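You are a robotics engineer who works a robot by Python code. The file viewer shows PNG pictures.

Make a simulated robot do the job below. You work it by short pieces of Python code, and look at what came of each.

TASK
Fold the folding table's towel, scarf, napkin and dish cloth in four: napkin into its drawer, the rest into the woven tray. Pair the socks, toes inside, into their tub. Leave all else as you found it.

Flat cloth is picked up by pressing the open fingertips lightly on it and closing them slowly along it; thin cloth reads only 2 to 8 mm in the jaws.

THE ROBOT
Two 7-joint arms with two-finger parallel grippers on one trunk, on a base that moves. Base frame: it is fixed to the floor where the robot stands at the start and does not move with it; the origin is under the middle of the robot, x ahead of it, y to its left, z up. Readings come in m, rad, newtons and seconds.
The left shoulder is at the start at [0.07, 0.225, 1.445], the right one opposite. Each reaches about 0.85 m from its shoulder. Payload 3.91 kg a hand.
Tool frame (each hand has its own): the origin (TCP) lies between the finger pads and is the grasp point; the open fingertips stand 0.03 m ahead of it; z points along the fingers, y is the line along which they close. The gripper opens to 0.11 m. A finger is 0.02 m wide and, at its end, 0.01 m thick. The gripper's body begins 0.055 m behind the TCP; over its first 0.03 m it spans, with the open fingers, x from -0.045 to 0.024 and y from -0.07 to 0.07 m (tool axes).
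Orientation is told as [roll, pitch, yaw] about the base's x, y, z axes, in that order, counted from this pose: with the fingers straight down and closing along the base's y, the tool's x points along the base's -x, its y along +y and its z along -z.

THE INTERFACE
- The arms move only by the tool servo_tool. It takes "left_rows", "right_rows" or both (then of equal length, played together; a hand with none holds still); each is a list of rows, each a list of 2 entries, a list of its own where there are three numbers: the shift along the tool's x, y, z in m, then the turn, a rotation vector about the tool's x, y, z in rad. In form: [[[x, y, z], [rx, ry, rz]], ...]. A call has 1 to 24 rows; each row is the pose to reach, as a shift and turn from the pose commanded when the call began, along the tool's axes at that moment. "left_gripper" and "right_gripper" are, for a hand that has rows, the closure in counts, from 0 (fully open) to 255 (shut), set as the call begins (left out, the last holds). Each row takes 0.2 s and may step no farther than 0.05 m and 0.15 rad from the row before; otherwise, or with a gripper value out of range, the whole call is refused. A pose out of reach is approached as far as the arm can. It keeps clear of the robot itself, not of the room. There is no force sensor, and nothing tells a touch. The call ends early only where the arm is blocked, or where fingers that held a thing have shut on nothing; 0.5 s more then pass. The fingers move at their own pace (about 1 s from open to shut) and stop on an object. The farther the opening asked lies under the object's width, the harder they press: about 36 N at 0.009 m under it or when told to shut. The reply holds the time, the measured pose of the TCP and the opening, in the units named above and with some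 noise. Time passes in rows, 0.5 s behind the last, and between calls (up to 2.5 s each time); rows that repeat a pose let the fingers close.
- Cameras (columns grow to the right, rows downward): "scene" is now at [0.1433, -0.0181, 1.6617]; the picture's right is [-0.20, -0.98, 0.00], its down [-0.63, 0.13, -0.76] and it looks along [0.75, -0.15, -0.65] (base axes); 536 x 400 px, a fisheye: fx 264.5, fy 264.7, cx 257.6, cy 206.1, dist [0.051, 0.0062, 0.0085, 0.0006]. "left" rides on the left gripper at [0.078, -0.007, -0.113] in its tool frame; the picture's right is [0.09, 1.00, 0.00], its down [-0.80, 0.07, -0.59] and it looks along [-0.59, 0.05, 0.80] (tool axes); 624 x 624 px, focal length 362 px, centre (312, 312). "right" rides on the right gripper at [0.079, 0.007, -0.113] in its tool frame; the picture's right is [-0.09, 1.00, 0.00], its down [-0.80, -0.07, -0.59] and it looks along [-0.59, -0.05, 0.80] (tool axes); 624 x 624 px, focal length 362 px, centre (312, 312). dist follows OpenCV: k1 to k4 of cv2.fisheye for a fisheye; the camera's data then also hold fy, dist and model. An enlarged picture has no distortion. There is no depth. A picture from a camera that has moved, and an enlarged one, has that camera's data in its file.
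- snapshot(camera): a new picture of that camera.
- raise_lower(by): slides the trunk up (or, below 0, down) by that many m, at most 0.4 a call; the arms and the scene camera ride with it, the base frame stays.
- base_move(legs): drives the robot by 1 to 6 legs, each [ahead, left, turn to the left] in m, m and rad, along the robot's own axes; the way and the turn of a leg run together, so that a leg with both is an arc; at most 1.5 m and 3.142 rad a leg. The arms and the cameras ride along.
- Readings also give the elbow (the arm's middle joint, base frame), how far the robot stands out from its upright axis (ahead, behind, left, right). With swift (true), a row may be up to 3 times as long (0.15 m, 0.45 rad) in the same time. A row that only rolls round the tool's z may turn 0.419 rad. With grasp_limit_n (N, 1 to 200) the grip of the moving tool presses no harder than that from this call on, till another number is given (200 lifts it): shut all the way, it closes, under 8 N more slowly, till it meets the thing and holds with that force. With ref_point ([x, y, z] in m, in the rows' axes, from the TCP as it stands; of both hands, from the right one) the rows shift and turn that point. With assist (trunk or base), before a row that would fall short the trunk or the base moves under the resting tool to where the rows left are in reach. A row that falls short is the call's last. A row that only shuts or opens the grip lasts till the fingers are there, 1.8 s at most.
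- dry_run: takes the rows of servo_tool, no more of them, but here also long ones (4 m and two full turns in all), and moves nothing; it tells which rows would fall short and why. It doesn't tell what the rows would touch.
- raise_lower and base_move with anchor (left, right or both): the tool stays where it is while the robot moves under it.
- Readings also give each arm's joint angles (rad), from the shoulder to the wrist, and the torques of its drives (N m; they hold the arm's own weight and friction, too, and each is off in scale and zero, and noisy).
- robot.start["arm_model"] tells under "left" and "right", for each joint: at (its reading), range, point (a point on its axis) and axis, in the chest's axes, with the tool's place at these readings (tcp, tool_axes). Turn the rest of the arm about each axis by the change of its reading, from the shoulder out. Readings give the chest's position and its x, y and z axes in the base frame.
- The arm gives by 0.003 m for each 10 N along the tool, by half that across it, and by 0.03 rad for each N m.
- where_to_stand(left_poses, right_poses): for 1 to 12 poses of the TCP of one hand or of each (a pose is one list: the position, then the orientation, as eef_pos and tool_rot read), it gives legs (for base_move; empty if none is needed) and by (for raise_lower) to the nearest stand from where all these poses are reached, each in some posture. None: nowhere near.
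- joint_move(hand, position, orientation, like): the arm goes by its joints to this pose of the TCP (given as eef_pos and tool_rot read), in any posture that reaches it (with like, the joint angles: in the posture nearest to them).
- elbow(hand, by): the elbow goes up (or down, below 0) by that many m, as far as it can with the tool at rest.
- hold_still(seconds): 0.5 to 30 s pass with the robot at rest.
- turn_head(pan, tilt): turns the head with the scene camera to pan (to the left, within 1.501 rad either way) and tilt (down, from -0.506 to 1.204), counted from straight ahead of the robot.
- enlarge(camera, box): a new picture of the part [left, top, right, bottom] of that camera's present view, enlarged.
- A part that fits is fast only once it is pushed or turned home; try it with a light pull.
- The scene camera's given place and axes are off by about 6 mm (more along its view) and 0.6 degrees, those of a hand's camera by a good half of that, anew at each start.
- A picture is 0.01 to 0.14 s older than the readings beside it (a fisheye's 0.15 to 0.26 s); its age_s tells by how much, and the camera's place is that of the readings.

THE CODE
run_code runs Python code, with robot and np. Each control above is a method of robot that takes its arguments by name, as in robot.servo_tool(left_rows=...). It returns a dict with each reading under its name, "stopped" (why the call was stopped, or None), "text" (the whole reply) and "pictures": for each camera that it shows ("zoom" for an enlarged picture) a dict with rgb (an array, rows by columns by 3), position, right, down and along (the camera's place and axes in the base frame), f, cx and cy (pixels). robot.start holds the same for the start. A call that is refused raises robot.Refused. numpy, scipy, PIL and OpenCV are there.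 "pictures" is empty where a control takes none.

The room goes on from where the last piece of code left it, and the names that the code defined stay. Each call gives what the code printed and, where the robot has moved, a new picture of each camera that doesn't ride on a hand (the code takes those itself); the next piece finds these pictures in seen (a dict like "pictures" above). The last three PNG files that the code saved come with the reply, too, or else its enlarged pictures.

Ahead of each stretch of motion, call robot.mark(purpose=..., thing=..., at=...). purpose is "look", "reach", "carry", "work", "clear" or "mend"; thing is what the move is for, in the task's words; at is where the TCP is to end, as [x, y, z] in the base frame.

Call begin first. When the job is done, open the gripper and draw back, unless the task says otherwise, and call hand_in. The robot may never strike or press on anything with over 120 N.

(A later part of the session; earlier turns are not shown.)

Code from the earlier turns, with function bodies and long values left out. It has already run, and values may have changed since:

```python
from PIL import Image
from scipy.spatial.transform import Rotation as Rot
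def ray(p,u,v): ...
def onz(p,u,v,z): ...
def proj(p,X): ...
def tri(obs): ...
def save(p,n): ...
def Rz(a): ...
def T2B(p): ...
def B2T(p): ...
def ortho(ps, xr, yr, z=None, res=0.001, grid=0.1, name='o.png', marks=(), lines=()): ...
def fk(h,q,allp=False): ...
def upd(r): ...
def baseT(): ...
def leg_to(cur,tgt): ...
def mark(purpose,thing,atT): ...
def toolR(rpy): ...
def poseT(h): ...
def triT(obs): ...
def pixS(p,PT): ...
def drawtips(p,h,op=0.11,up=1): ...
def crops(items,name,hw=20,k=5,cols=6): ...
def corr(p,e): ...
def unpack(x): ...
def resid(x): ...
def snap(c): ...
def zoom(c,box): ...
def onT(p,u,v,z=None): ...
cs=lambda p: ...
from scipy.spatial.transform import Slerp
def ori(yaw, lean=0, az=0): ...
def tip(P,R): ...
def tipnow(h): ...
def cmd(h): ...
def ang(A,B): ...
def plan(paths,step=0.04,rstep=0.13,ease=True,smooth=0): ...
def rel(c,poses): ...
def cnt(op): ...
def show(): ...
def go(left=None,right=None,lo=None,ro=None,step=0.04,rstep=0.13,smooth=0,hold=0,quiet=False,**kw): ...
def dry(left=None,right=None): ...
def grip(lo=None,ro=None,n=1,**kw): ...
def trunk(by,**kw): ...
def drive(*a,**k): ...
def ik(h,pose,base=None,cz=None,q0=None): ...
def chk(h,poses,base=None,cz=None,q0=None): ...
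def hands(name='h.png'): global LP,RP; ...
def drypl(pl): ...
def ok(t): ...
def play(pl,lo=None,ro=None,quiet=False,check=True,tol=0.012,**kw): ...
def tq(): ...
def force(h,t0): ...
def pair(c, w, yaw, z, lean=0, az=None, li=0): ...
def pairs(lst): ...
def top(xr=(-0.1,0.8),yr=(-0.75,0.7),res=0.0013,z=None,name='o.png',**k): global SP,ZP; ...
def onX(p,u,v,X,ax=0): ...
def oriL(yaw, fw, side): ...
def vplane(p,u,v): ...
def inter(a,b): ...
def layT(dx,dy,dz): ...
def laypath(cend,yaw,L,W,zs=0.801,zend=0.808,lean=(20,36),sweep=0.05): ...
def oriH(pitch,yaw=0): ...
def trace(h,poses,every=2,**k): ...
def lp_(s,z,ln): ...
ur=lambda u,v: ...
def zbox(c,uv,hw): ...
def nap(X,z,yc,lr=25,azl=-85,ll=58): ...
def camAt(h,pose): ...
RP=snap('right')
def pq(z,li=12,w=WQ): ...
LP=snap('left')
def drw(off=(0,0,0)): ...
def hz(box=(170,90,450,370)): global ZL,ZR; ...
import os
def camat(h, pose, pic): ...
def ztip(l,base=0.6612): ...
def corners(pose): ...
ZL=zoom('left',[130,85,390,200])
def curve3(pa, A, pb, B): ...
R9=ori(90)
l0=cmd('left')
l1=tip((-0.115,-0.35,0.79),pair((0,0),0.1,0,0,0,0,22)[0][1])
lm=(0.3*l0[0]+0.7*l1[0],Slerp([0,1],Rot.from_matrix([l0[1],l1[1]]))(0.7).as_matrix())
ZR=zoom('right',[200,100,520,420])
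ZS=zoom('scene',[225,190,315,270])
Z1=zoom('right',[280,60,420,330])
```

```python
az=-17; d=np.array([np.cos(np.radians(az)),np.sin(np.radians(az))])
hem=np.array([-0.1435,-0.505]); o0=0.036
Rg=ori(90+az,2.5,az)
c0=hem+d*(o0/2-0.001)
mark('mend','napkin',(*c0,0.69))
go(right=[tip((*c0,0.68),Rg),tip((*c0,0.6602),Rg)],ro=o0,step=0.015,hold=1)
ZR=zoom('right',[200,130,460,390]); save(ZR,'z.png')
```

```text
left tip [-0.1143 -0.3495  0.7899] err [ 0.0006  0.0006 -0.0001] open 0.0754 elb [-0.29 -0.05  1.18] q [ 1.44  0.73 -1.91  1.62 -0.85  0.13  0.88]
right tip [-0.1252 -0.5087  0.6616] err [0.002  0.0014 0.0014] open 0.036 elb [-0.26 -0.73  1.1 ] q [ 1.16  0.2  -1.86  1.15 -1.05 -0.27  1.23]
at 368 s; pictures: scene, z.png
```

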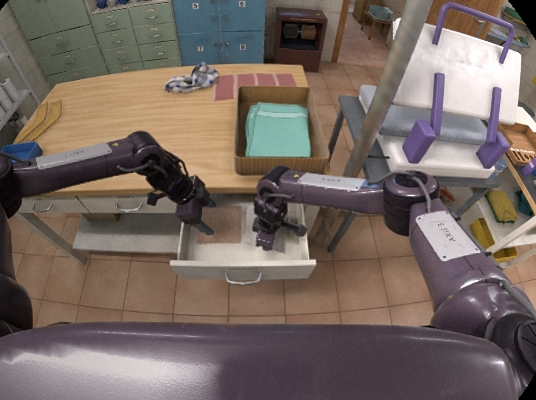

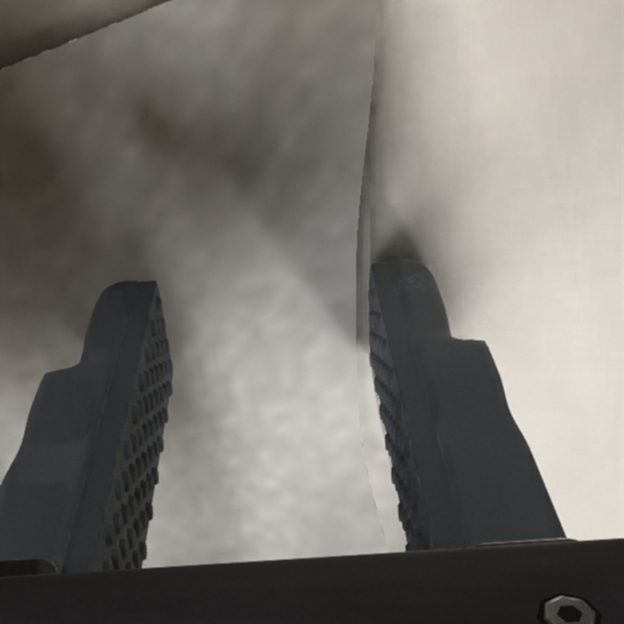

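```python
for o in(0.024,0.012):
    c=c0+d*(o0-o)/2
    go(right=tip((*c,0.6602),ori(90+az,2.5,az)),ro=o,quiet=True,grasp_limit_n=22)
    if o==0.024: Z1=zoom('right',[200,130,460,390])
Z2=zoom('right',[200,130,460,390]); save(np.hstack([Z1['rgb'],Z2['rgb']]),'z.png'); show()
```

```text
left tip [-0.1138 -0.3492  0.7893] err [ 0.0013  0.0009 -0.0007] open 0.0754 elb [-0.29 -0.05  1.18] q [ 1.44  0.73 -1.91  1.62 -0.86  0.13  0.88]
right tip [-0.1141 -0.5114  0.6616] err [0.0015 0.002  0.0014] open 0.0156 elb [-0.26 -0.72  1.1 ] q [ 1.16  0.2  -1.86  1.11 -1.04 -0.25  1.21]
at 369 s; pictures: scene, z.png
```

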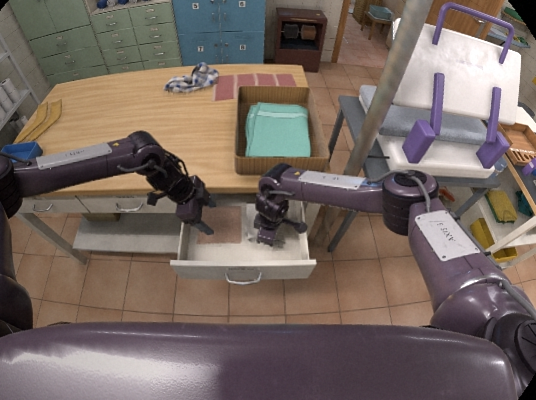

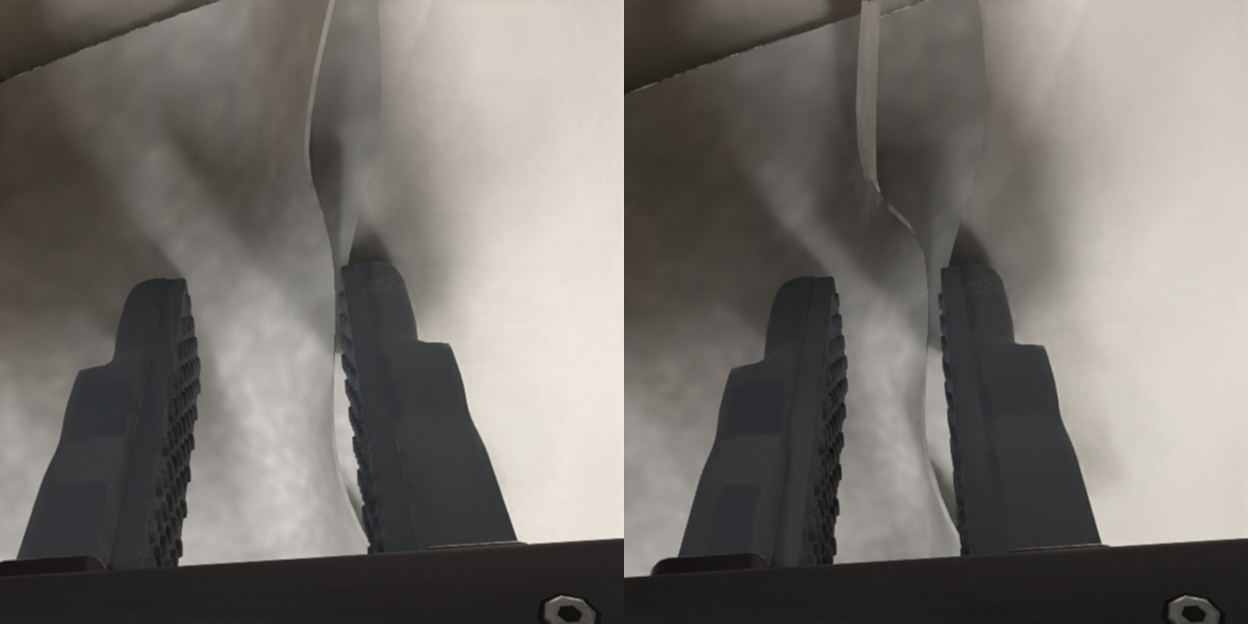

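```python
c=c0+d*(o0-0.003)/2
go(right=tip((*c,0.6604),ori(90+az,2.5,az)),ro=0,quiet=True,grasp_limit_n=25); grip(ro=0)
Z1=zoom('right',[170,90,470,390])
mark('mend','napkin',(-0.08,-0.505,0.78))
go(right=[tip((-0.10,-0.512,0.70),ori(78,0)),tip((-0.078,-0.508,0.755),ori(85,0))],step=0.025,smooth=1)
hands(); Z2=zoom('right',[130,40,490,400]); save(np.hstack([Z1['rgb'],Z2['rgb']]),'z.png'); ZS=zoom('scene',[225,190,315,270]); save(ZS,'zs.png')
```

```text
left tip [-0.1141 -0.3492  0.7896] err [ 0.0009  0.0009 -0.0004] open 0.0754 elb [-0.29 -0.05  1.18] q [ 1.44  0.73 -1.91  1.62 -0.86  0.13  0.88]
right tip [-0.11   -0.5127  0.6617] err [0.0015 0.0022 0.0013] open 0.0149 elb [-0.26 -0.72  1.1 ] q [ 1.16  0.18 -1.86  1.08 -1.05 -0.24  1.19]
STOPPED: stopped in row 3 (right hand): the held thing left the tool; the commanded pose is now the measured one
[] far True
left tip [-0.1135 -0.3492  0.7895] err [ 0.0016  0.0008 -0.0005] open 0.0754 elb [-0.29 -0.05  1.18] q [ 1.44  0.74 -1.91  1.62 -0.86  0.13  0.89]
right tip [-0.0979 -0.5117  0.6966] err [-0.0201 -0.0036 -0.0584] open 0.0 elb [-0.25 -0.72  1.12] q [ 1.23  0.19 -1.83  1.1  -1.13 -0.17  1.12]
Traceback (most recent call last):
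  File "code152", line 6, in <module>
    go(right=[tip((-0.10,-0.512,0.70),ori(78,0)),tip((-0.078,-0.508,0.755),ori(85,0))],step=0.025,smooth=1)
    ~~^^^^^^^^^^^^^^^^^^^^^^^^^^^^^^^^^^^^^^^^^^^^^^^^^^^^^^^^^^^^^^^^^^^^^^^^^^^^^^^^^^^^^^^^^^^^^^^^^^^^^
  File "code16", line 53, in go
    return play(pl,lo,ro,quiet,**kw)
  File "code20", line 21, in play
    raise RuntimeError('stopped')
RuntimeError: stopped
at 372 s; pictures: scene, 795_zoom.png
```

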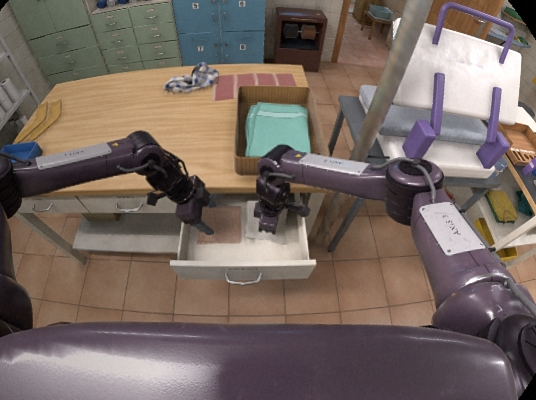

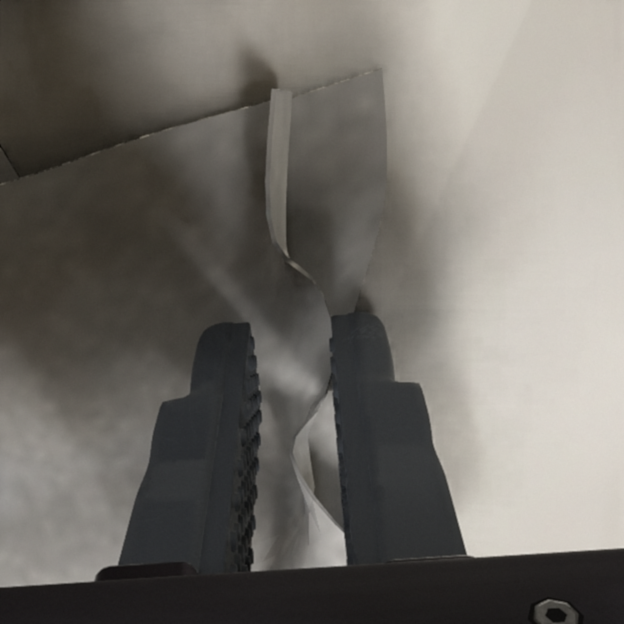

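```python
hands(); Z2=zoom('right',[40,20,460,440]); ZS=zoom('scene',[225,190,315,270]); save(Z2,'z.png'); save(ZS,'zs.png')
```

```text
at 372 s; pictures: h.png, z.png, zs.png
```

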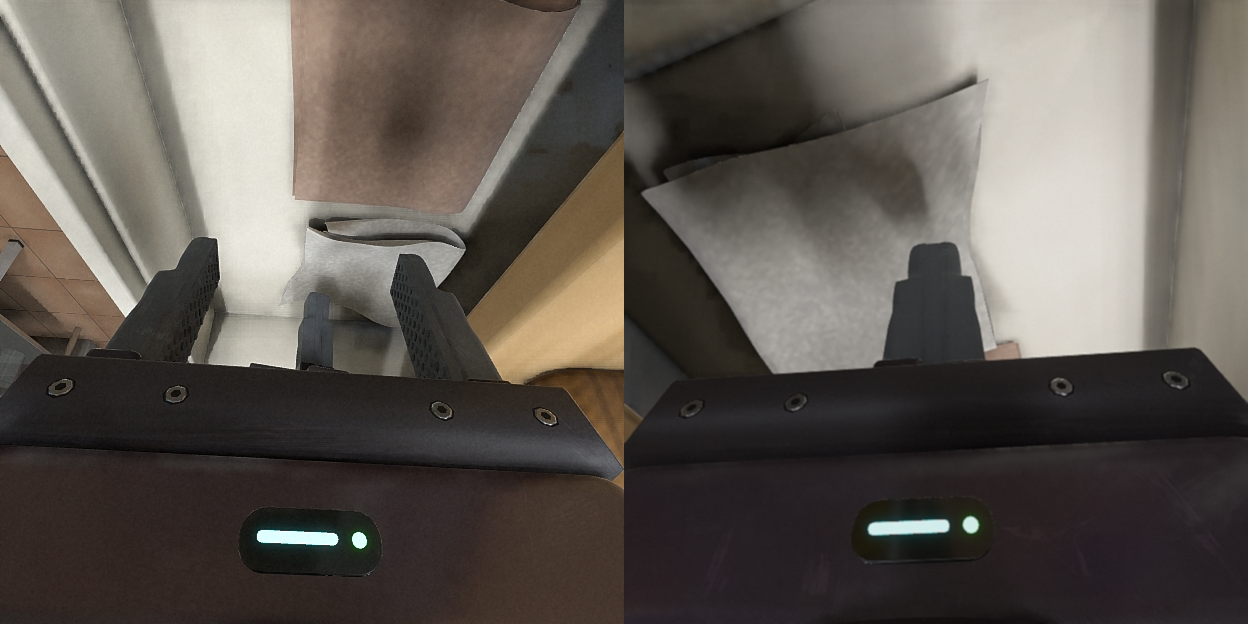

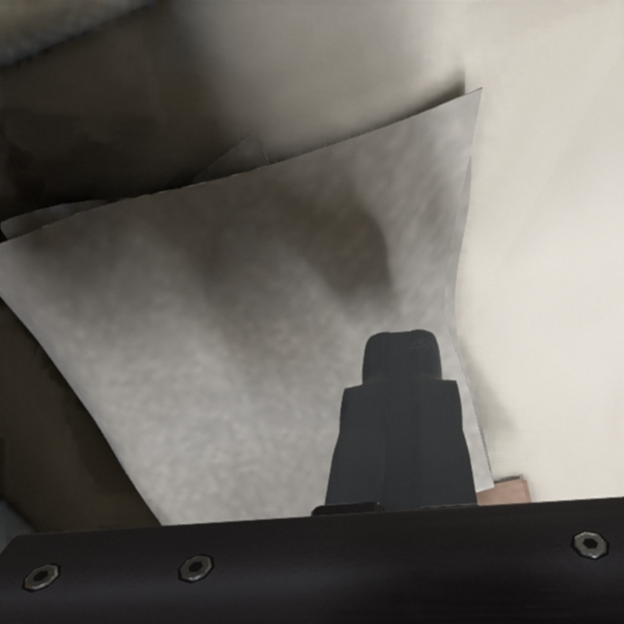

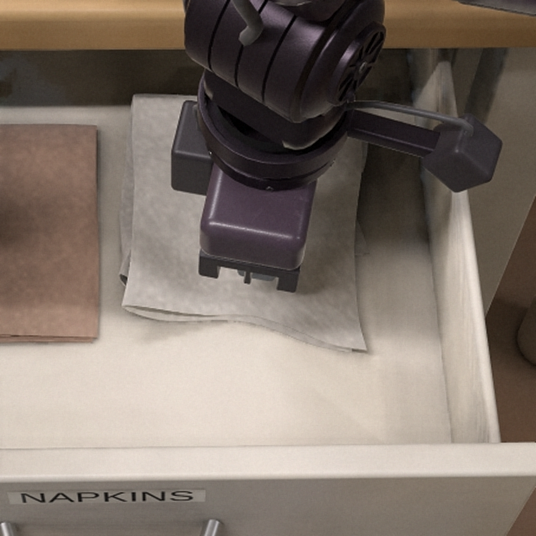

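```python
ortho([Z2],(-0.16,0.0),(-0.59,-0.42),z=0.661,res=0.0003,grid=0.01,name='o1.png')
ortho([ZS],(-0.16,0.0),(-0.59,-0.42),z=0.661,res=0.0003,grid=0.01,name='o2.png')
save(np.hstack([np.array(Image.open('o%d.png'%i)) for i in(1,2)]),'o.png'); os.remove('o1.png'); os.remove('o2.png')
print('lower corner',np.round(onT(Z2,255,133,0.66),3),'lower tube end',np.round(onT(LP,327,222,0.675),3),'upper',np.round(onT(LP,307,227,0.68),3))
print('corner1',triT([(Z2,482,88),(LP,280,304)]))
```

```text
lower corner [-0.072 -0.578  0.66 ] lower tube end [-0.097 -0.433  0.675] upper [-0.113 -0.435  0.68 ]
corner1 (array([-0.1357, -0.5701,  0.6695]), array([0.0011, 0.0011]))
at 372 s; pictures: o.png
```

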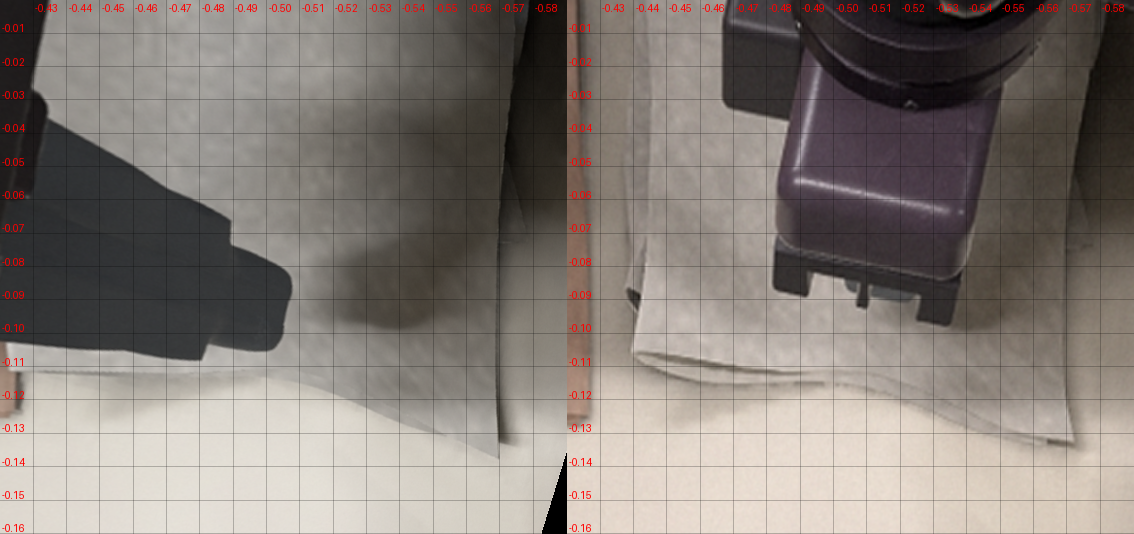

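```python
az=-12; d=np.array([np.cos(np.radians(az)),np.sin(np.radians(az))])
hem=np.array([-0.123,-0.530]); o0=0.06
Rg=ori(90+az,1.0,az); c0=hem+d*(o0/2-0.005); print(c0, corners(tip((*c0,0.66),Rg))[:,0].max())
mark('mend','napkin',(*c0,0.69))
grip(ro=o0,quiet=True)
go(right=[tip((*c0,0.685),Rg),tip((*c0,0.6598),Rg)],step=0.015)
Z1=zoom('right',[150,80,490,420])
grip(ro=0.03,grasp_limit_n=7.8)
Z2=zoom('right',[150,80,490,420]); save(np.hstack([Z1['rgb'],Z2['rgb']]),'z.png')
```

```text
[-0.0985 -0.5352] -0.0221814177128153
left tip [-0.1141 -0.3493  0.7898] err [ 0.0009  0.0008 -0.0002] open 0.0754 elb [-0.29 -0.05  1.18] q [ 1.44  0.74 -1.91  1.62 -0.85  0.13  0.89]
right tip [-0.0981 -0.5351  0.662 ] err [ 0.0003 -0.      0.0022] open 0.0602 elb [-0.26 -0.73  1.1 ] q [ 1.17  0.22 -1.86  1.06 -1.04 -0.18  1.05]
left tip [-0.1138 -0.3492  0.7894] err [ 0.0012  0.0008 -0.0006] open 0.0754 elb [-0.29 -0.05  1.18] q [ 1.44  0.73 -1.91  1.62 -0.86  0.13  0.88]
right tip [-0.0975 -0.5352  0.6623] err [0.001  0.0001 0.0025] open 0.0302 elb [-0.26 -0.73  1.1 ] q [ 1.17  0.22 -1.85  1.04 -1.05 -0.18  1.04]
at 377 s; pictures: scene, z.png
```

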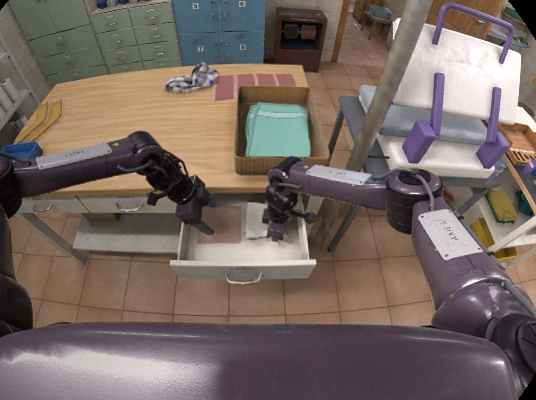

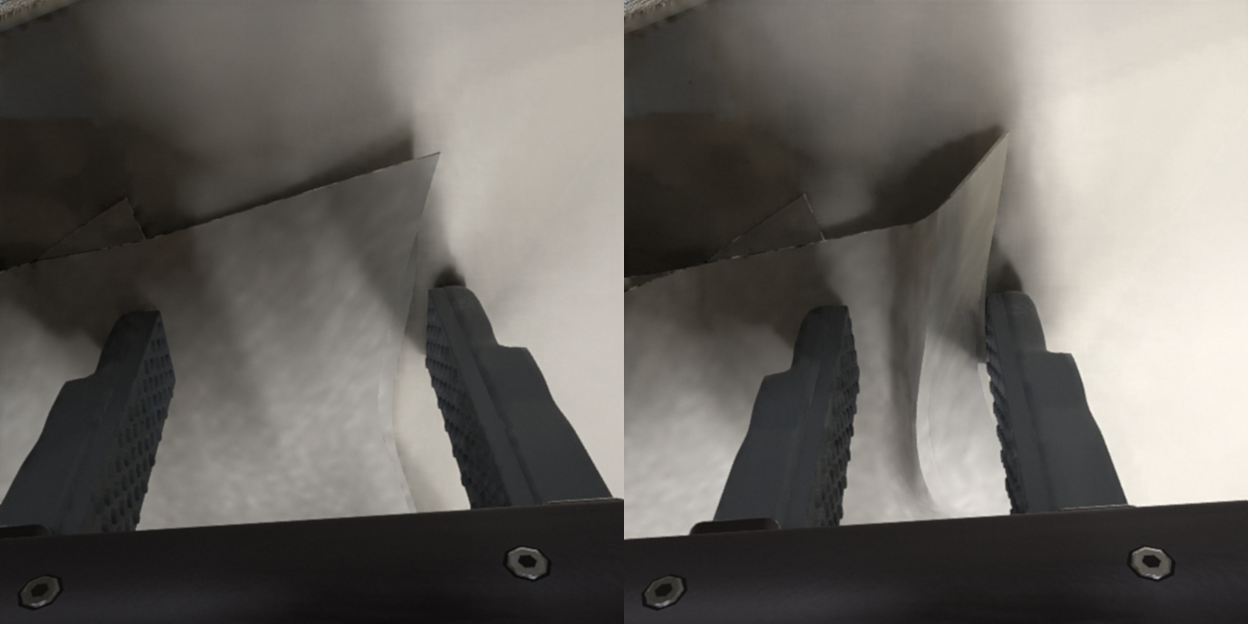

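```python
grip(ro=0,grasp_limit_n=7.8,quiet=True); grip(ro=0,grasp_limit_n=25)
Z2=zoom('right',[150,80,490,420]); save(Z2,'z.png')
```

```text
left tip [-0.1139 -0.3493  0.7895] err [ 0.0011  0.0008 -0.0005] open 0.0754 elb [-0.29 -0.05  1.18] q [ 1.44  0.73 -1.91  1.62 -0.86  0.13  0.89]
right tip [-0.0984 -0.535   0.6621] err [0.0001 0.0003 0.0023] open 0.0034 elb [-0.26 -0.73  1.1 ] q [ 1.17  0.22 -1.85  1.05 -1.05 -0.18  1.04]
at 380 s; pictures: scene, z.png
```

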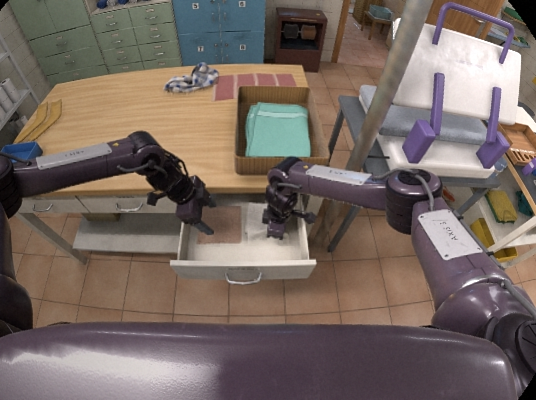

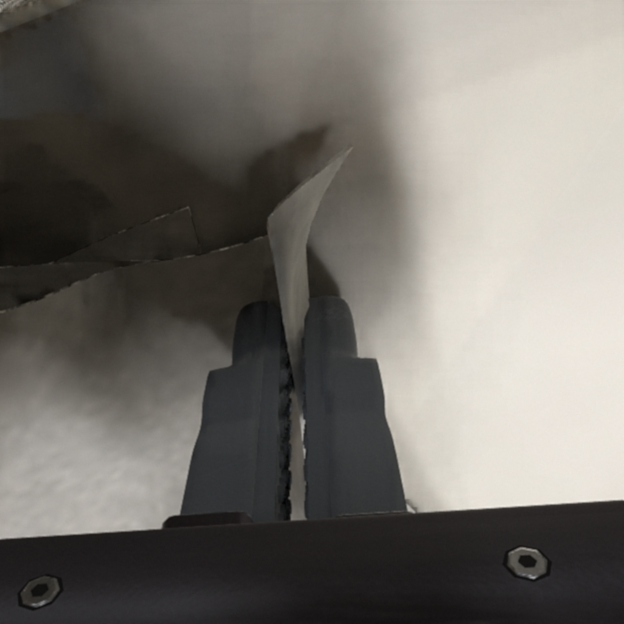

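```python
mark('mend','napkin',(-0.09,-0.53,0.81))
go(right=[tip((-0.096,-0.535,0.70),ori(82,0)),tip((-0.088,-0.532,0.785),ori(88,0))],step=0.03,smooth=1)
hands(); Z2=zoom('right',[100,20,500,420]); Z1=zoom('left',[200,150,480,430]); save(np.hstack([Z1['rgb'],Z2['rgb']]),'z.png'); ZS=zoom('scene',[225,190,315,270]); save(ZS,'zs.png')
```

```text
left tip [-0.1136 -0.3494  0.7894] err [ 0.0014  0.0006 -0.0006] open 0.0754 elb [-0.29 -0.05  1.18] q [ 1.44  0.74 -1.91  1.62 -0.86  0.13  0.89]
right tip [-0.0885 -0.5319  0.7856] err [-0.0004  0.0001  0.0006] open 0.0036 elb [-0.25 -0.76  1.17] q [ 1.4   0.32 -1.77  1.31 -1.28 -0.1   1.03]
at 382 s; pictures: scene, h.png, z.png, zs.png
```

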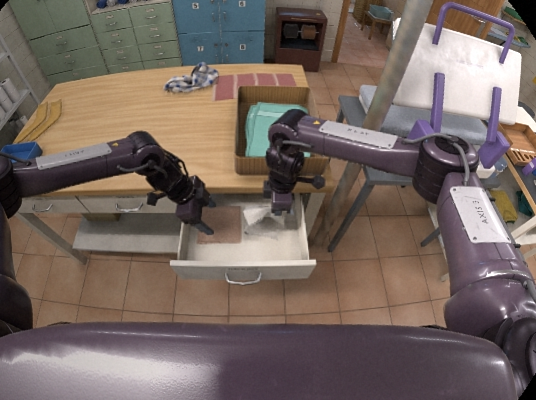

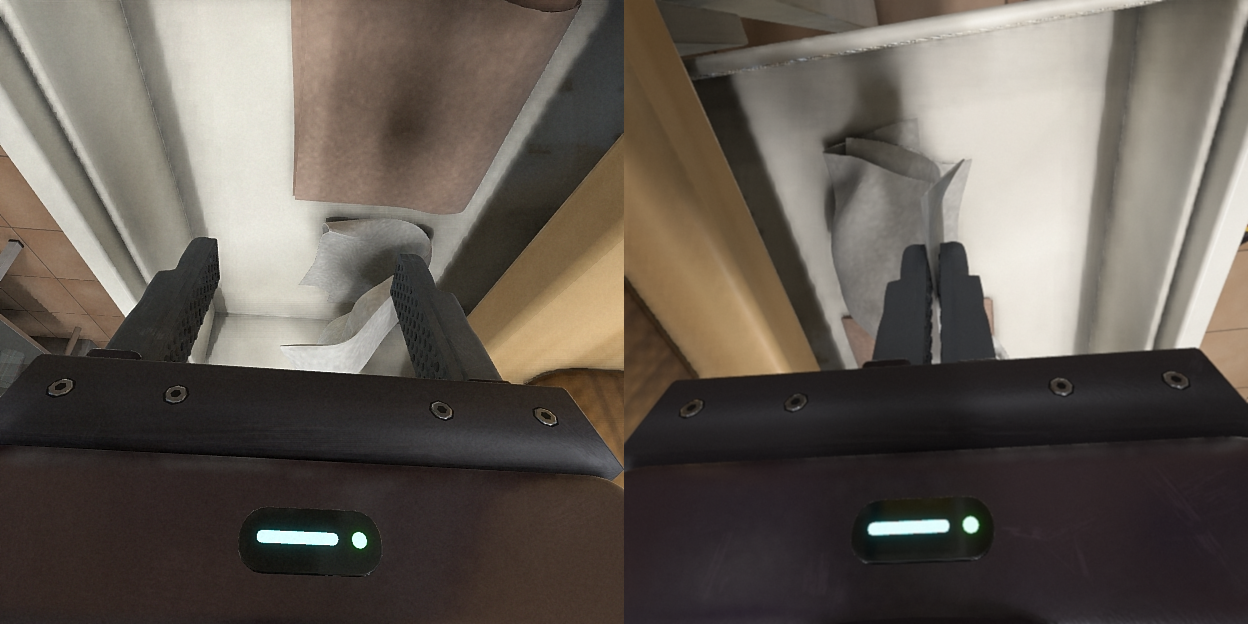

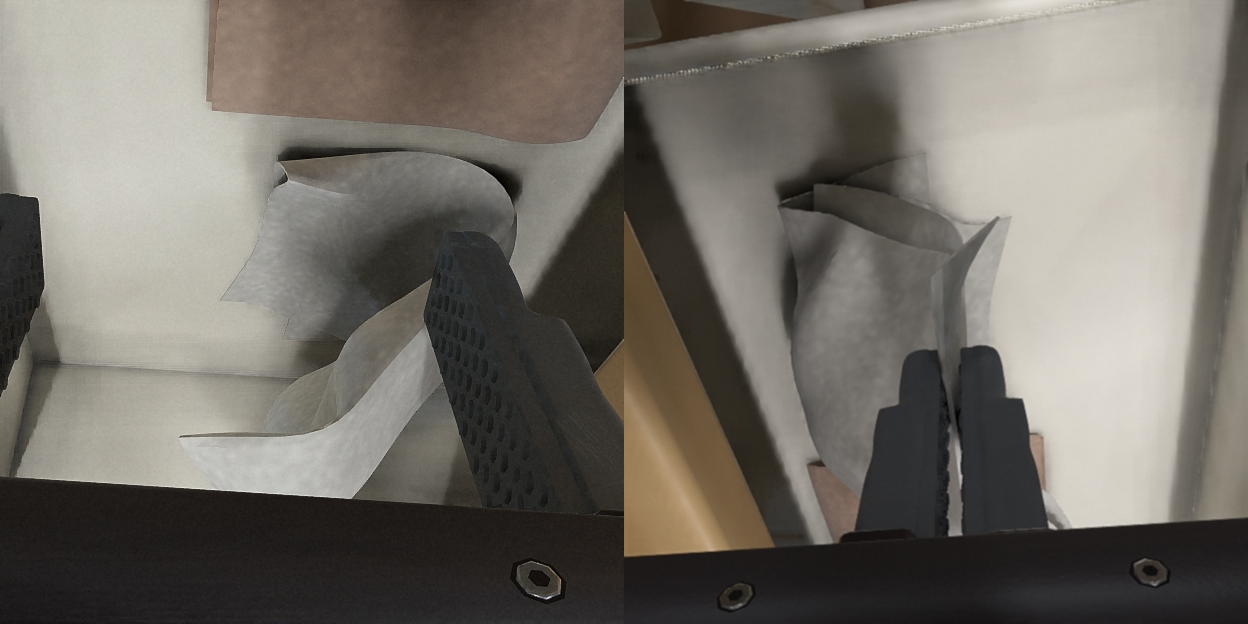

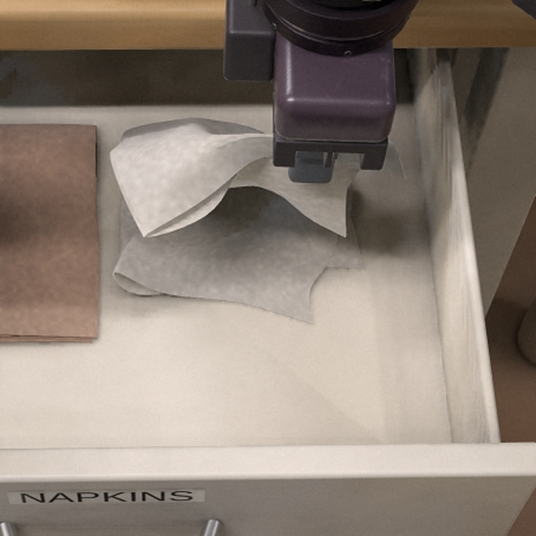

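```python
print('L3',triT([(Z1,220,300),(ZS,313,323)]),triT([(Z1,220,300),(Z2,388,217)]))
print('L4',triT([(Z1,282,338),(Z2,301,153)]))
print('upper tube end',triT([(Z1,180,437),(ZS,145,236)]))
print('lower tube end',triT([(Z1,280,162),(ZS,113,275)]))
for nm,p in (('A',(373,217)),('inner',(191,185)),('outer',(155,207)),('bend',(310,278))):
    print(nm,[triT([(Z2,*p),(ZS,*q)]) for q in[(346,237),(403,178)]])
ZS2=zoom('scene',[262,200,312,250]); save(ZS2,'zs.png')
Z3=zoom('right',[190,100,370,280]); save(Z3,'z.png')
```

```text
L3 (array([-0.1154, -0.5442,  0.659 ]), array([0.0001, 0.0001])) (array([-0.1154, -0.5424,  0.6604]), array([0., 0.]))
L4 (array([-0.0812, -0.5726,  0.6601]), array([0.0004, 0.0004]))
upper tube end (array([-0.126 , -0.4535,  0.7784]), array([0.0001, 0.0001]))
lower tube end (array([-0.0965, -0.4343,  0.6759]), array([0.0018, 0.0018]))
A [(array([-0.104 , -0.5584,  0.7326]), array([0.0033, 0.0033])), (array([-0.1032, -0.5767,  0.7944]), array([0., 0.]))]
inner [(array([-0.027 , -0.5657,  0.6098]), array([0.0105, 0.0105])), (array([-0.0545, -0.5836,  0.725 ]), array([0.0092, 0.0092]))]
outer [(array([-0.0152, -0.5624,  0.6086]), array([0.0207, 0.0207])), (array([-0.0473, -0.5816,  0.7249]), array([0.0157, 0.0157]))]
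bend [(array([-0.0894, -0.55  ,  0.7261]), array([0.0106, 0.0106])), (array([-0.0938, -0.5714,  0.7919]), array([0.0095, 0.0095]))]
at 382 s; pictures: zs.png, z.png
```

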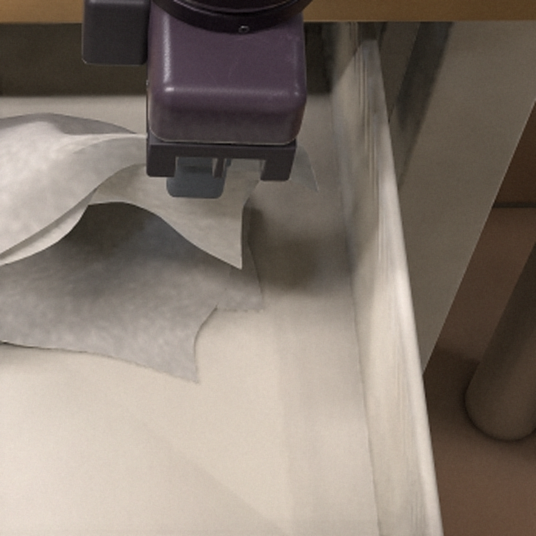

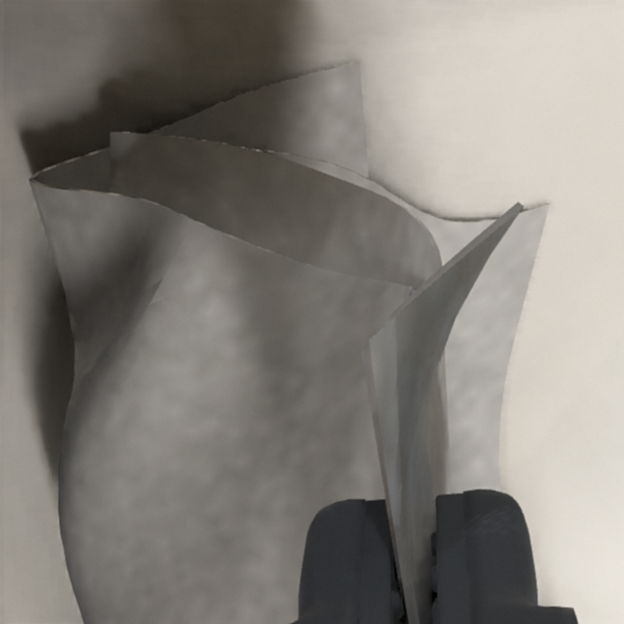

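```python
mark('mend','napkin',(-0.06,-0.522,0.70))
go(right=[tip((-0.066,-0.526,0.758),ori(90,10,0)),tip((-0.052,-0.523,0.722),ori(90,22,0)),tip((-0.048,-0.522,0.695),ori(90,28,0))],step=0.02,rstep=0.09,smooth=1)
hands(); Z2=zoom('right',[130,60,530,460]); Z1=zoom('left',[220,150,500,430]); save(np.hstack([Z1['rgb'],Z2['rgb']]),'z.png'); ZS=zoom('scene',[225,190,315,270]); save(ZS,'zs.png')
```

```text
left tip [-0.1136 -0.3496  0.7894] err [ 0.0014  0.0005 -0.0006] open 0.0754 elb [-0.29 -0.05  1.18] q [ 1.44  0.74 -1.9   1.62 -0.86  0.13  0.89]
right tip [-0.0484 -0.5216  0.6947] err [-0.0004  0.0005 -0.0003] open 0.0036 elb [-0.26 -0.76  1.12] q [ 1.25  0.32 -2.01  1.37 -0.7  -0.62  0.94]
at 384 s; pictures: scene, h.png, z.png, zs.png
```

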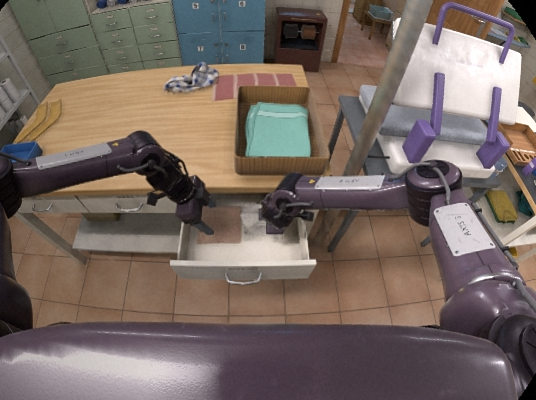

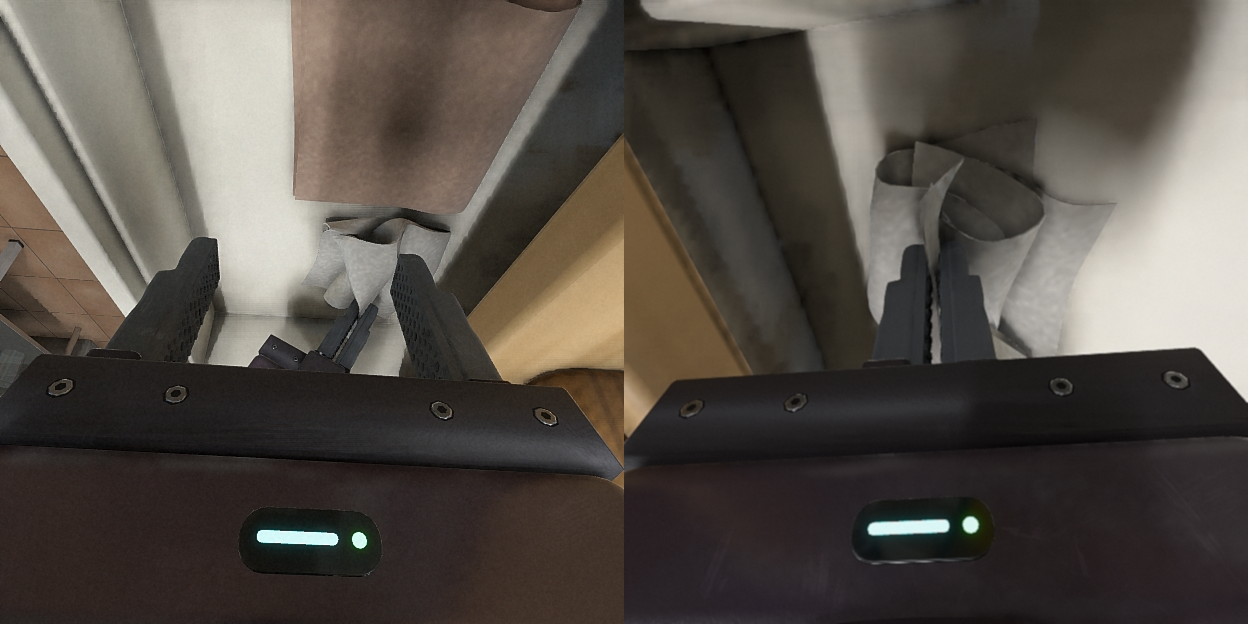

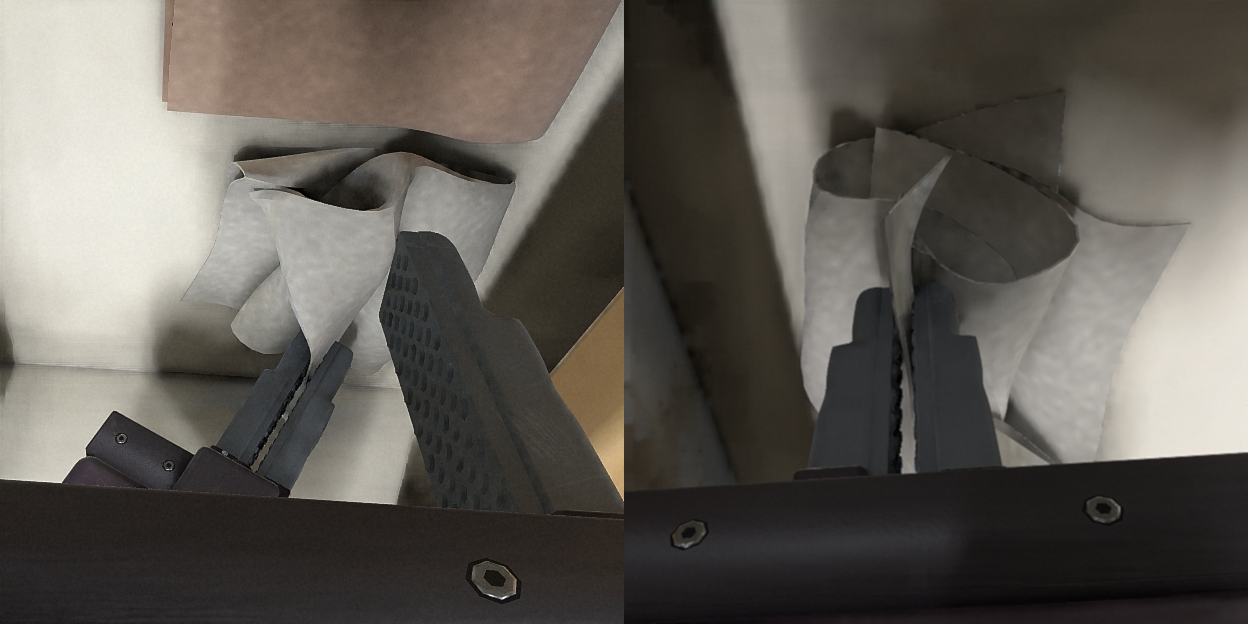

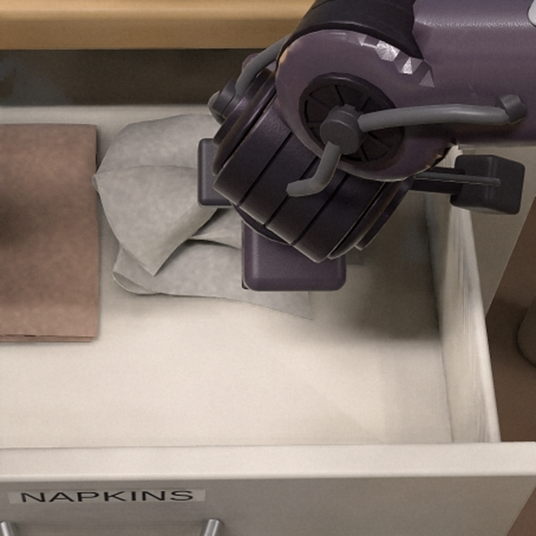

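```python
mark('mend','napkin',(-0.13,-0.47,1.15))
Rp=[tip((-0.075,-0.52,0.76),ori(90,18,0)),tip((-0.11,-0.51,0.90),ori(90,12,0)),tip((-0.13,-0.47,1.12),ori(90,25,0))]
Lp=[tip((-0.12,-0.33,0.82),pair((0,0),0.1,0,0,3,0,25)[0][1]),tip((-0.13,-0.29,0.87),pair((0,0),0.1,0,0,8,0,35)[0][1]),tip((-0.14,-0.27,0.90),pair((0,0),0.1,0,0,10,0,45)[0][1])]
pl=plan({'left':Lp,'right':Rp},0.04,0.13,smooth=1); print(len(pl['left']),drypl(pl))
```

```text
12 every row is in reach
at 384 s; pictures: scene
```

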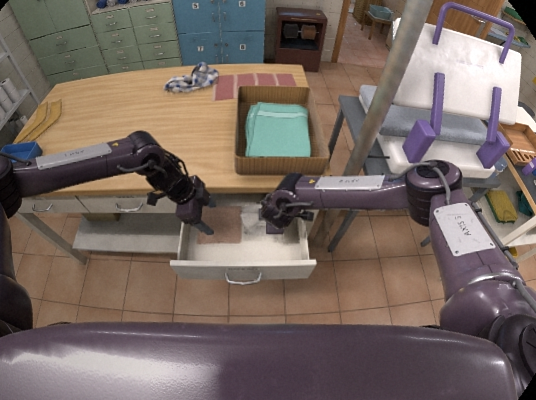

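```python
play(pl)
hands(); ZS=zoom('scene',[190,80,350,270]); save(ZS,'zs.png')
```

```text
left tip [-0.1387 -0.269   0.8993] err [ 0.0013  0.001  -0.0007] open 0.0754 elb [-0.43  0.05  1.21] q [ 1.5   1.31 -1.84  1.89 -0.68  0.45  0.6 ]
right tip [-0.131  -0.4691  1.1201] err [-0.001   0.0011  0.0001] open 0.0036 elb [-0.34 -0.74  1.44] q [ 2.45  0.26 -1.9   1.94 -1.23  0.32  1.66]
at 387 s; pictures: scene, h.png, zs.png
```

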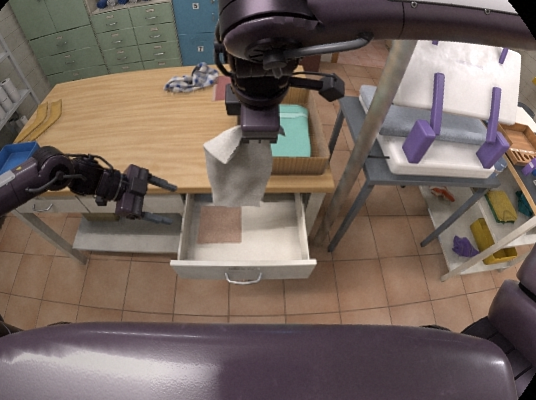

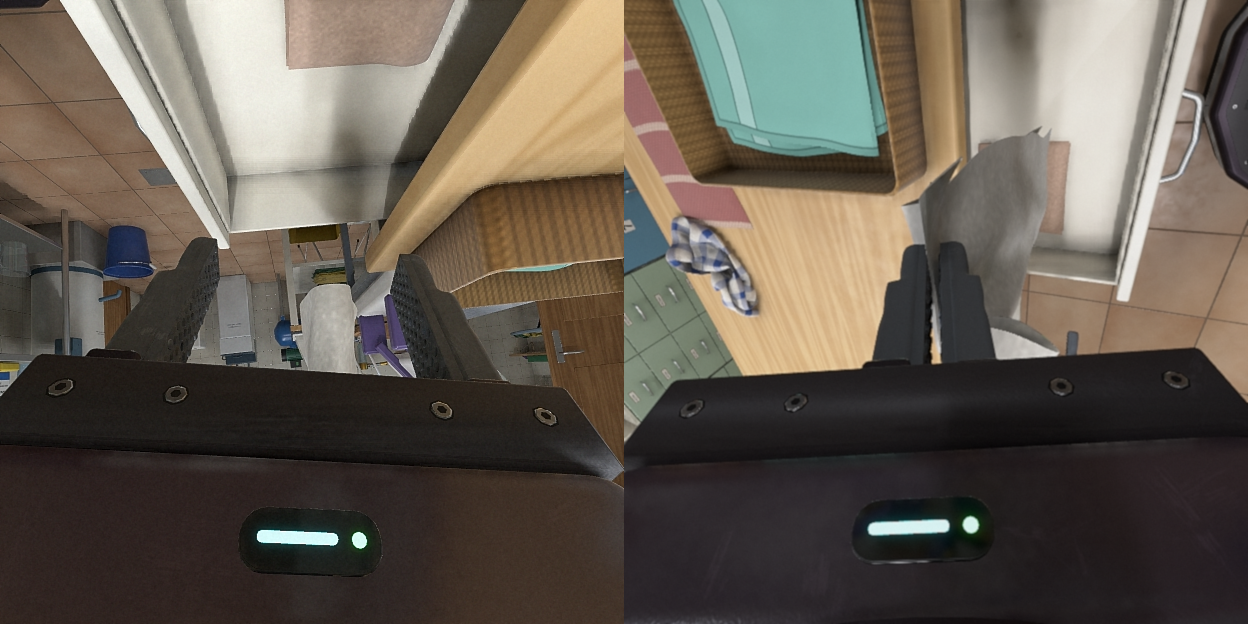

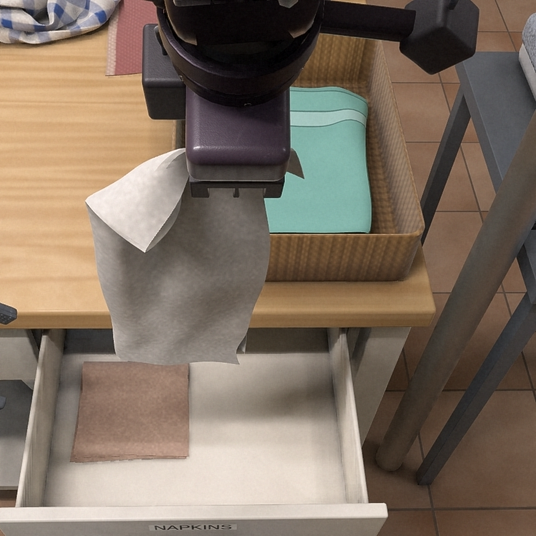

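```python
ZS=zoom('scene',[195,115,295,215]); save(ZS,'zs.png')
ZR=zoom('right',[230,110,480,360]); ZL=zoom('left',[270,255,400,385]); save(np.hstack([ZL['rgb'],ZR['rgb']]),'z.png')
```

```text
at 388 s; pictures: zs.png, z.png
```

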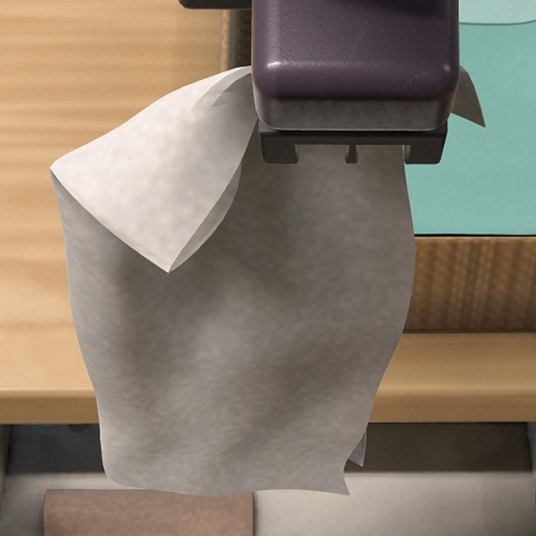

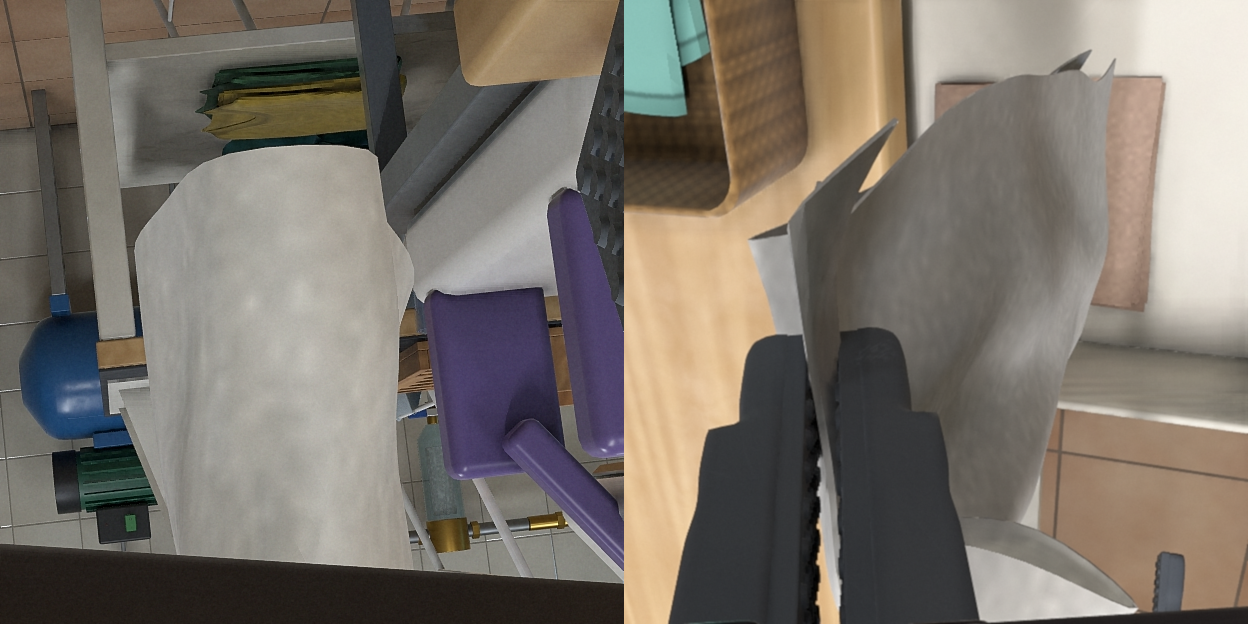

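```python
print('c3',triT([(ZS,349,495),(ZR,1115-624,59)]))
print('c4',triT([(ZS,364,466),(ZR,1091-624,51)]))
print('tube end top',triT([(ZS,170,272),(ZR,1138-624,610)]))
print('L1 corner',triT([(ZS,485,127),(ZR,898-624,119)]))
curve3(ZL,[(378,155),(300,146),(225,153),(190,172),(135,243)],ZS,[(100,440),(103,470),(112,485),(160,493),(255,493),(349,495)])
```

```text
c3 (array([-0.1354, -0.4782,  0.8874]), array([0.0014, 0.0014]))
c4 (array([-0.1305, -0.4845,  0.9049]), array([0.0017, 0.0017]))
tube end top (array([-0.1866, -0.4163,  1.0999]), array([0.0008, 0.0008]))
L1 corner (array([-0.148 , -0.5165,  1.1249]), array([0.0002, 0.0002]))
(378, 155) [-0.1058 -0.3606  0.891 ] 0.0014 0
(300, 146) [-0.1157 -0.362   0.8891] 0.0 13
(225, 153) [-0.1265 -0.3653  0.8883] 0.0 34
(190, 172) [-0.1319 -0.3681  0.89  ] 0.0 46
(135, 243) [-0.1404 -0.3878  0.8968] 0.0 67
at 388 s; pictures: none, as the robot has not moved
```

```python
mark('carry','napkin',(-0.05,-0.555,0.79))
Rp=[tip((-0.175,-0.54,0.99),ori(90,22,0)),tip((-0.185,-0.555,0.915),ori(90,20,0)),tip((-0.178,-0.555,0.888),ori(90,20,0)),tip((-0.14,-0.555,0.866),ori(90,20,0)),tip((-0.09,-0.555,0.825),ori(90,22,0)),tip((-0.045,-0.555,0.778),ori(90,25,0))]
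pl=plan({'right':Rp},0.028,0.1,smooth=1); print(len(pl['right']))
play(pl)
hands(); ZS=zoom('scene',[225,185,315,275]); save(ZS,'zs.png')
ZR=zoom('right',[200,60,560,420]); ZL=zoom('left',[220,60,440,280]); save(np.hstack([ZL['rgb'],ZR['rgb']]),'z.png')
```

```text
17
left tip [-0.1386 -0.2691  0.8994] err [ 0.0015  0.0009 -0.0006] open 0.0754 elb [-0.43  0.05  1.21] q [ 1.5   1.31 -1.84  1.9  -0.68  0.45  0.59]
right tip [-0.045  -0.5551  0.7779] err [-0.0001 -0.0002 -0.0002] open 0.0036 elb [-0.25 -0.78  1.21] q [ 1.59  0.39 -2.17  1.61 -0.8  -0.42  1.17]
at 392 s; pictures: scene, h.png, zs.png, z.png
```

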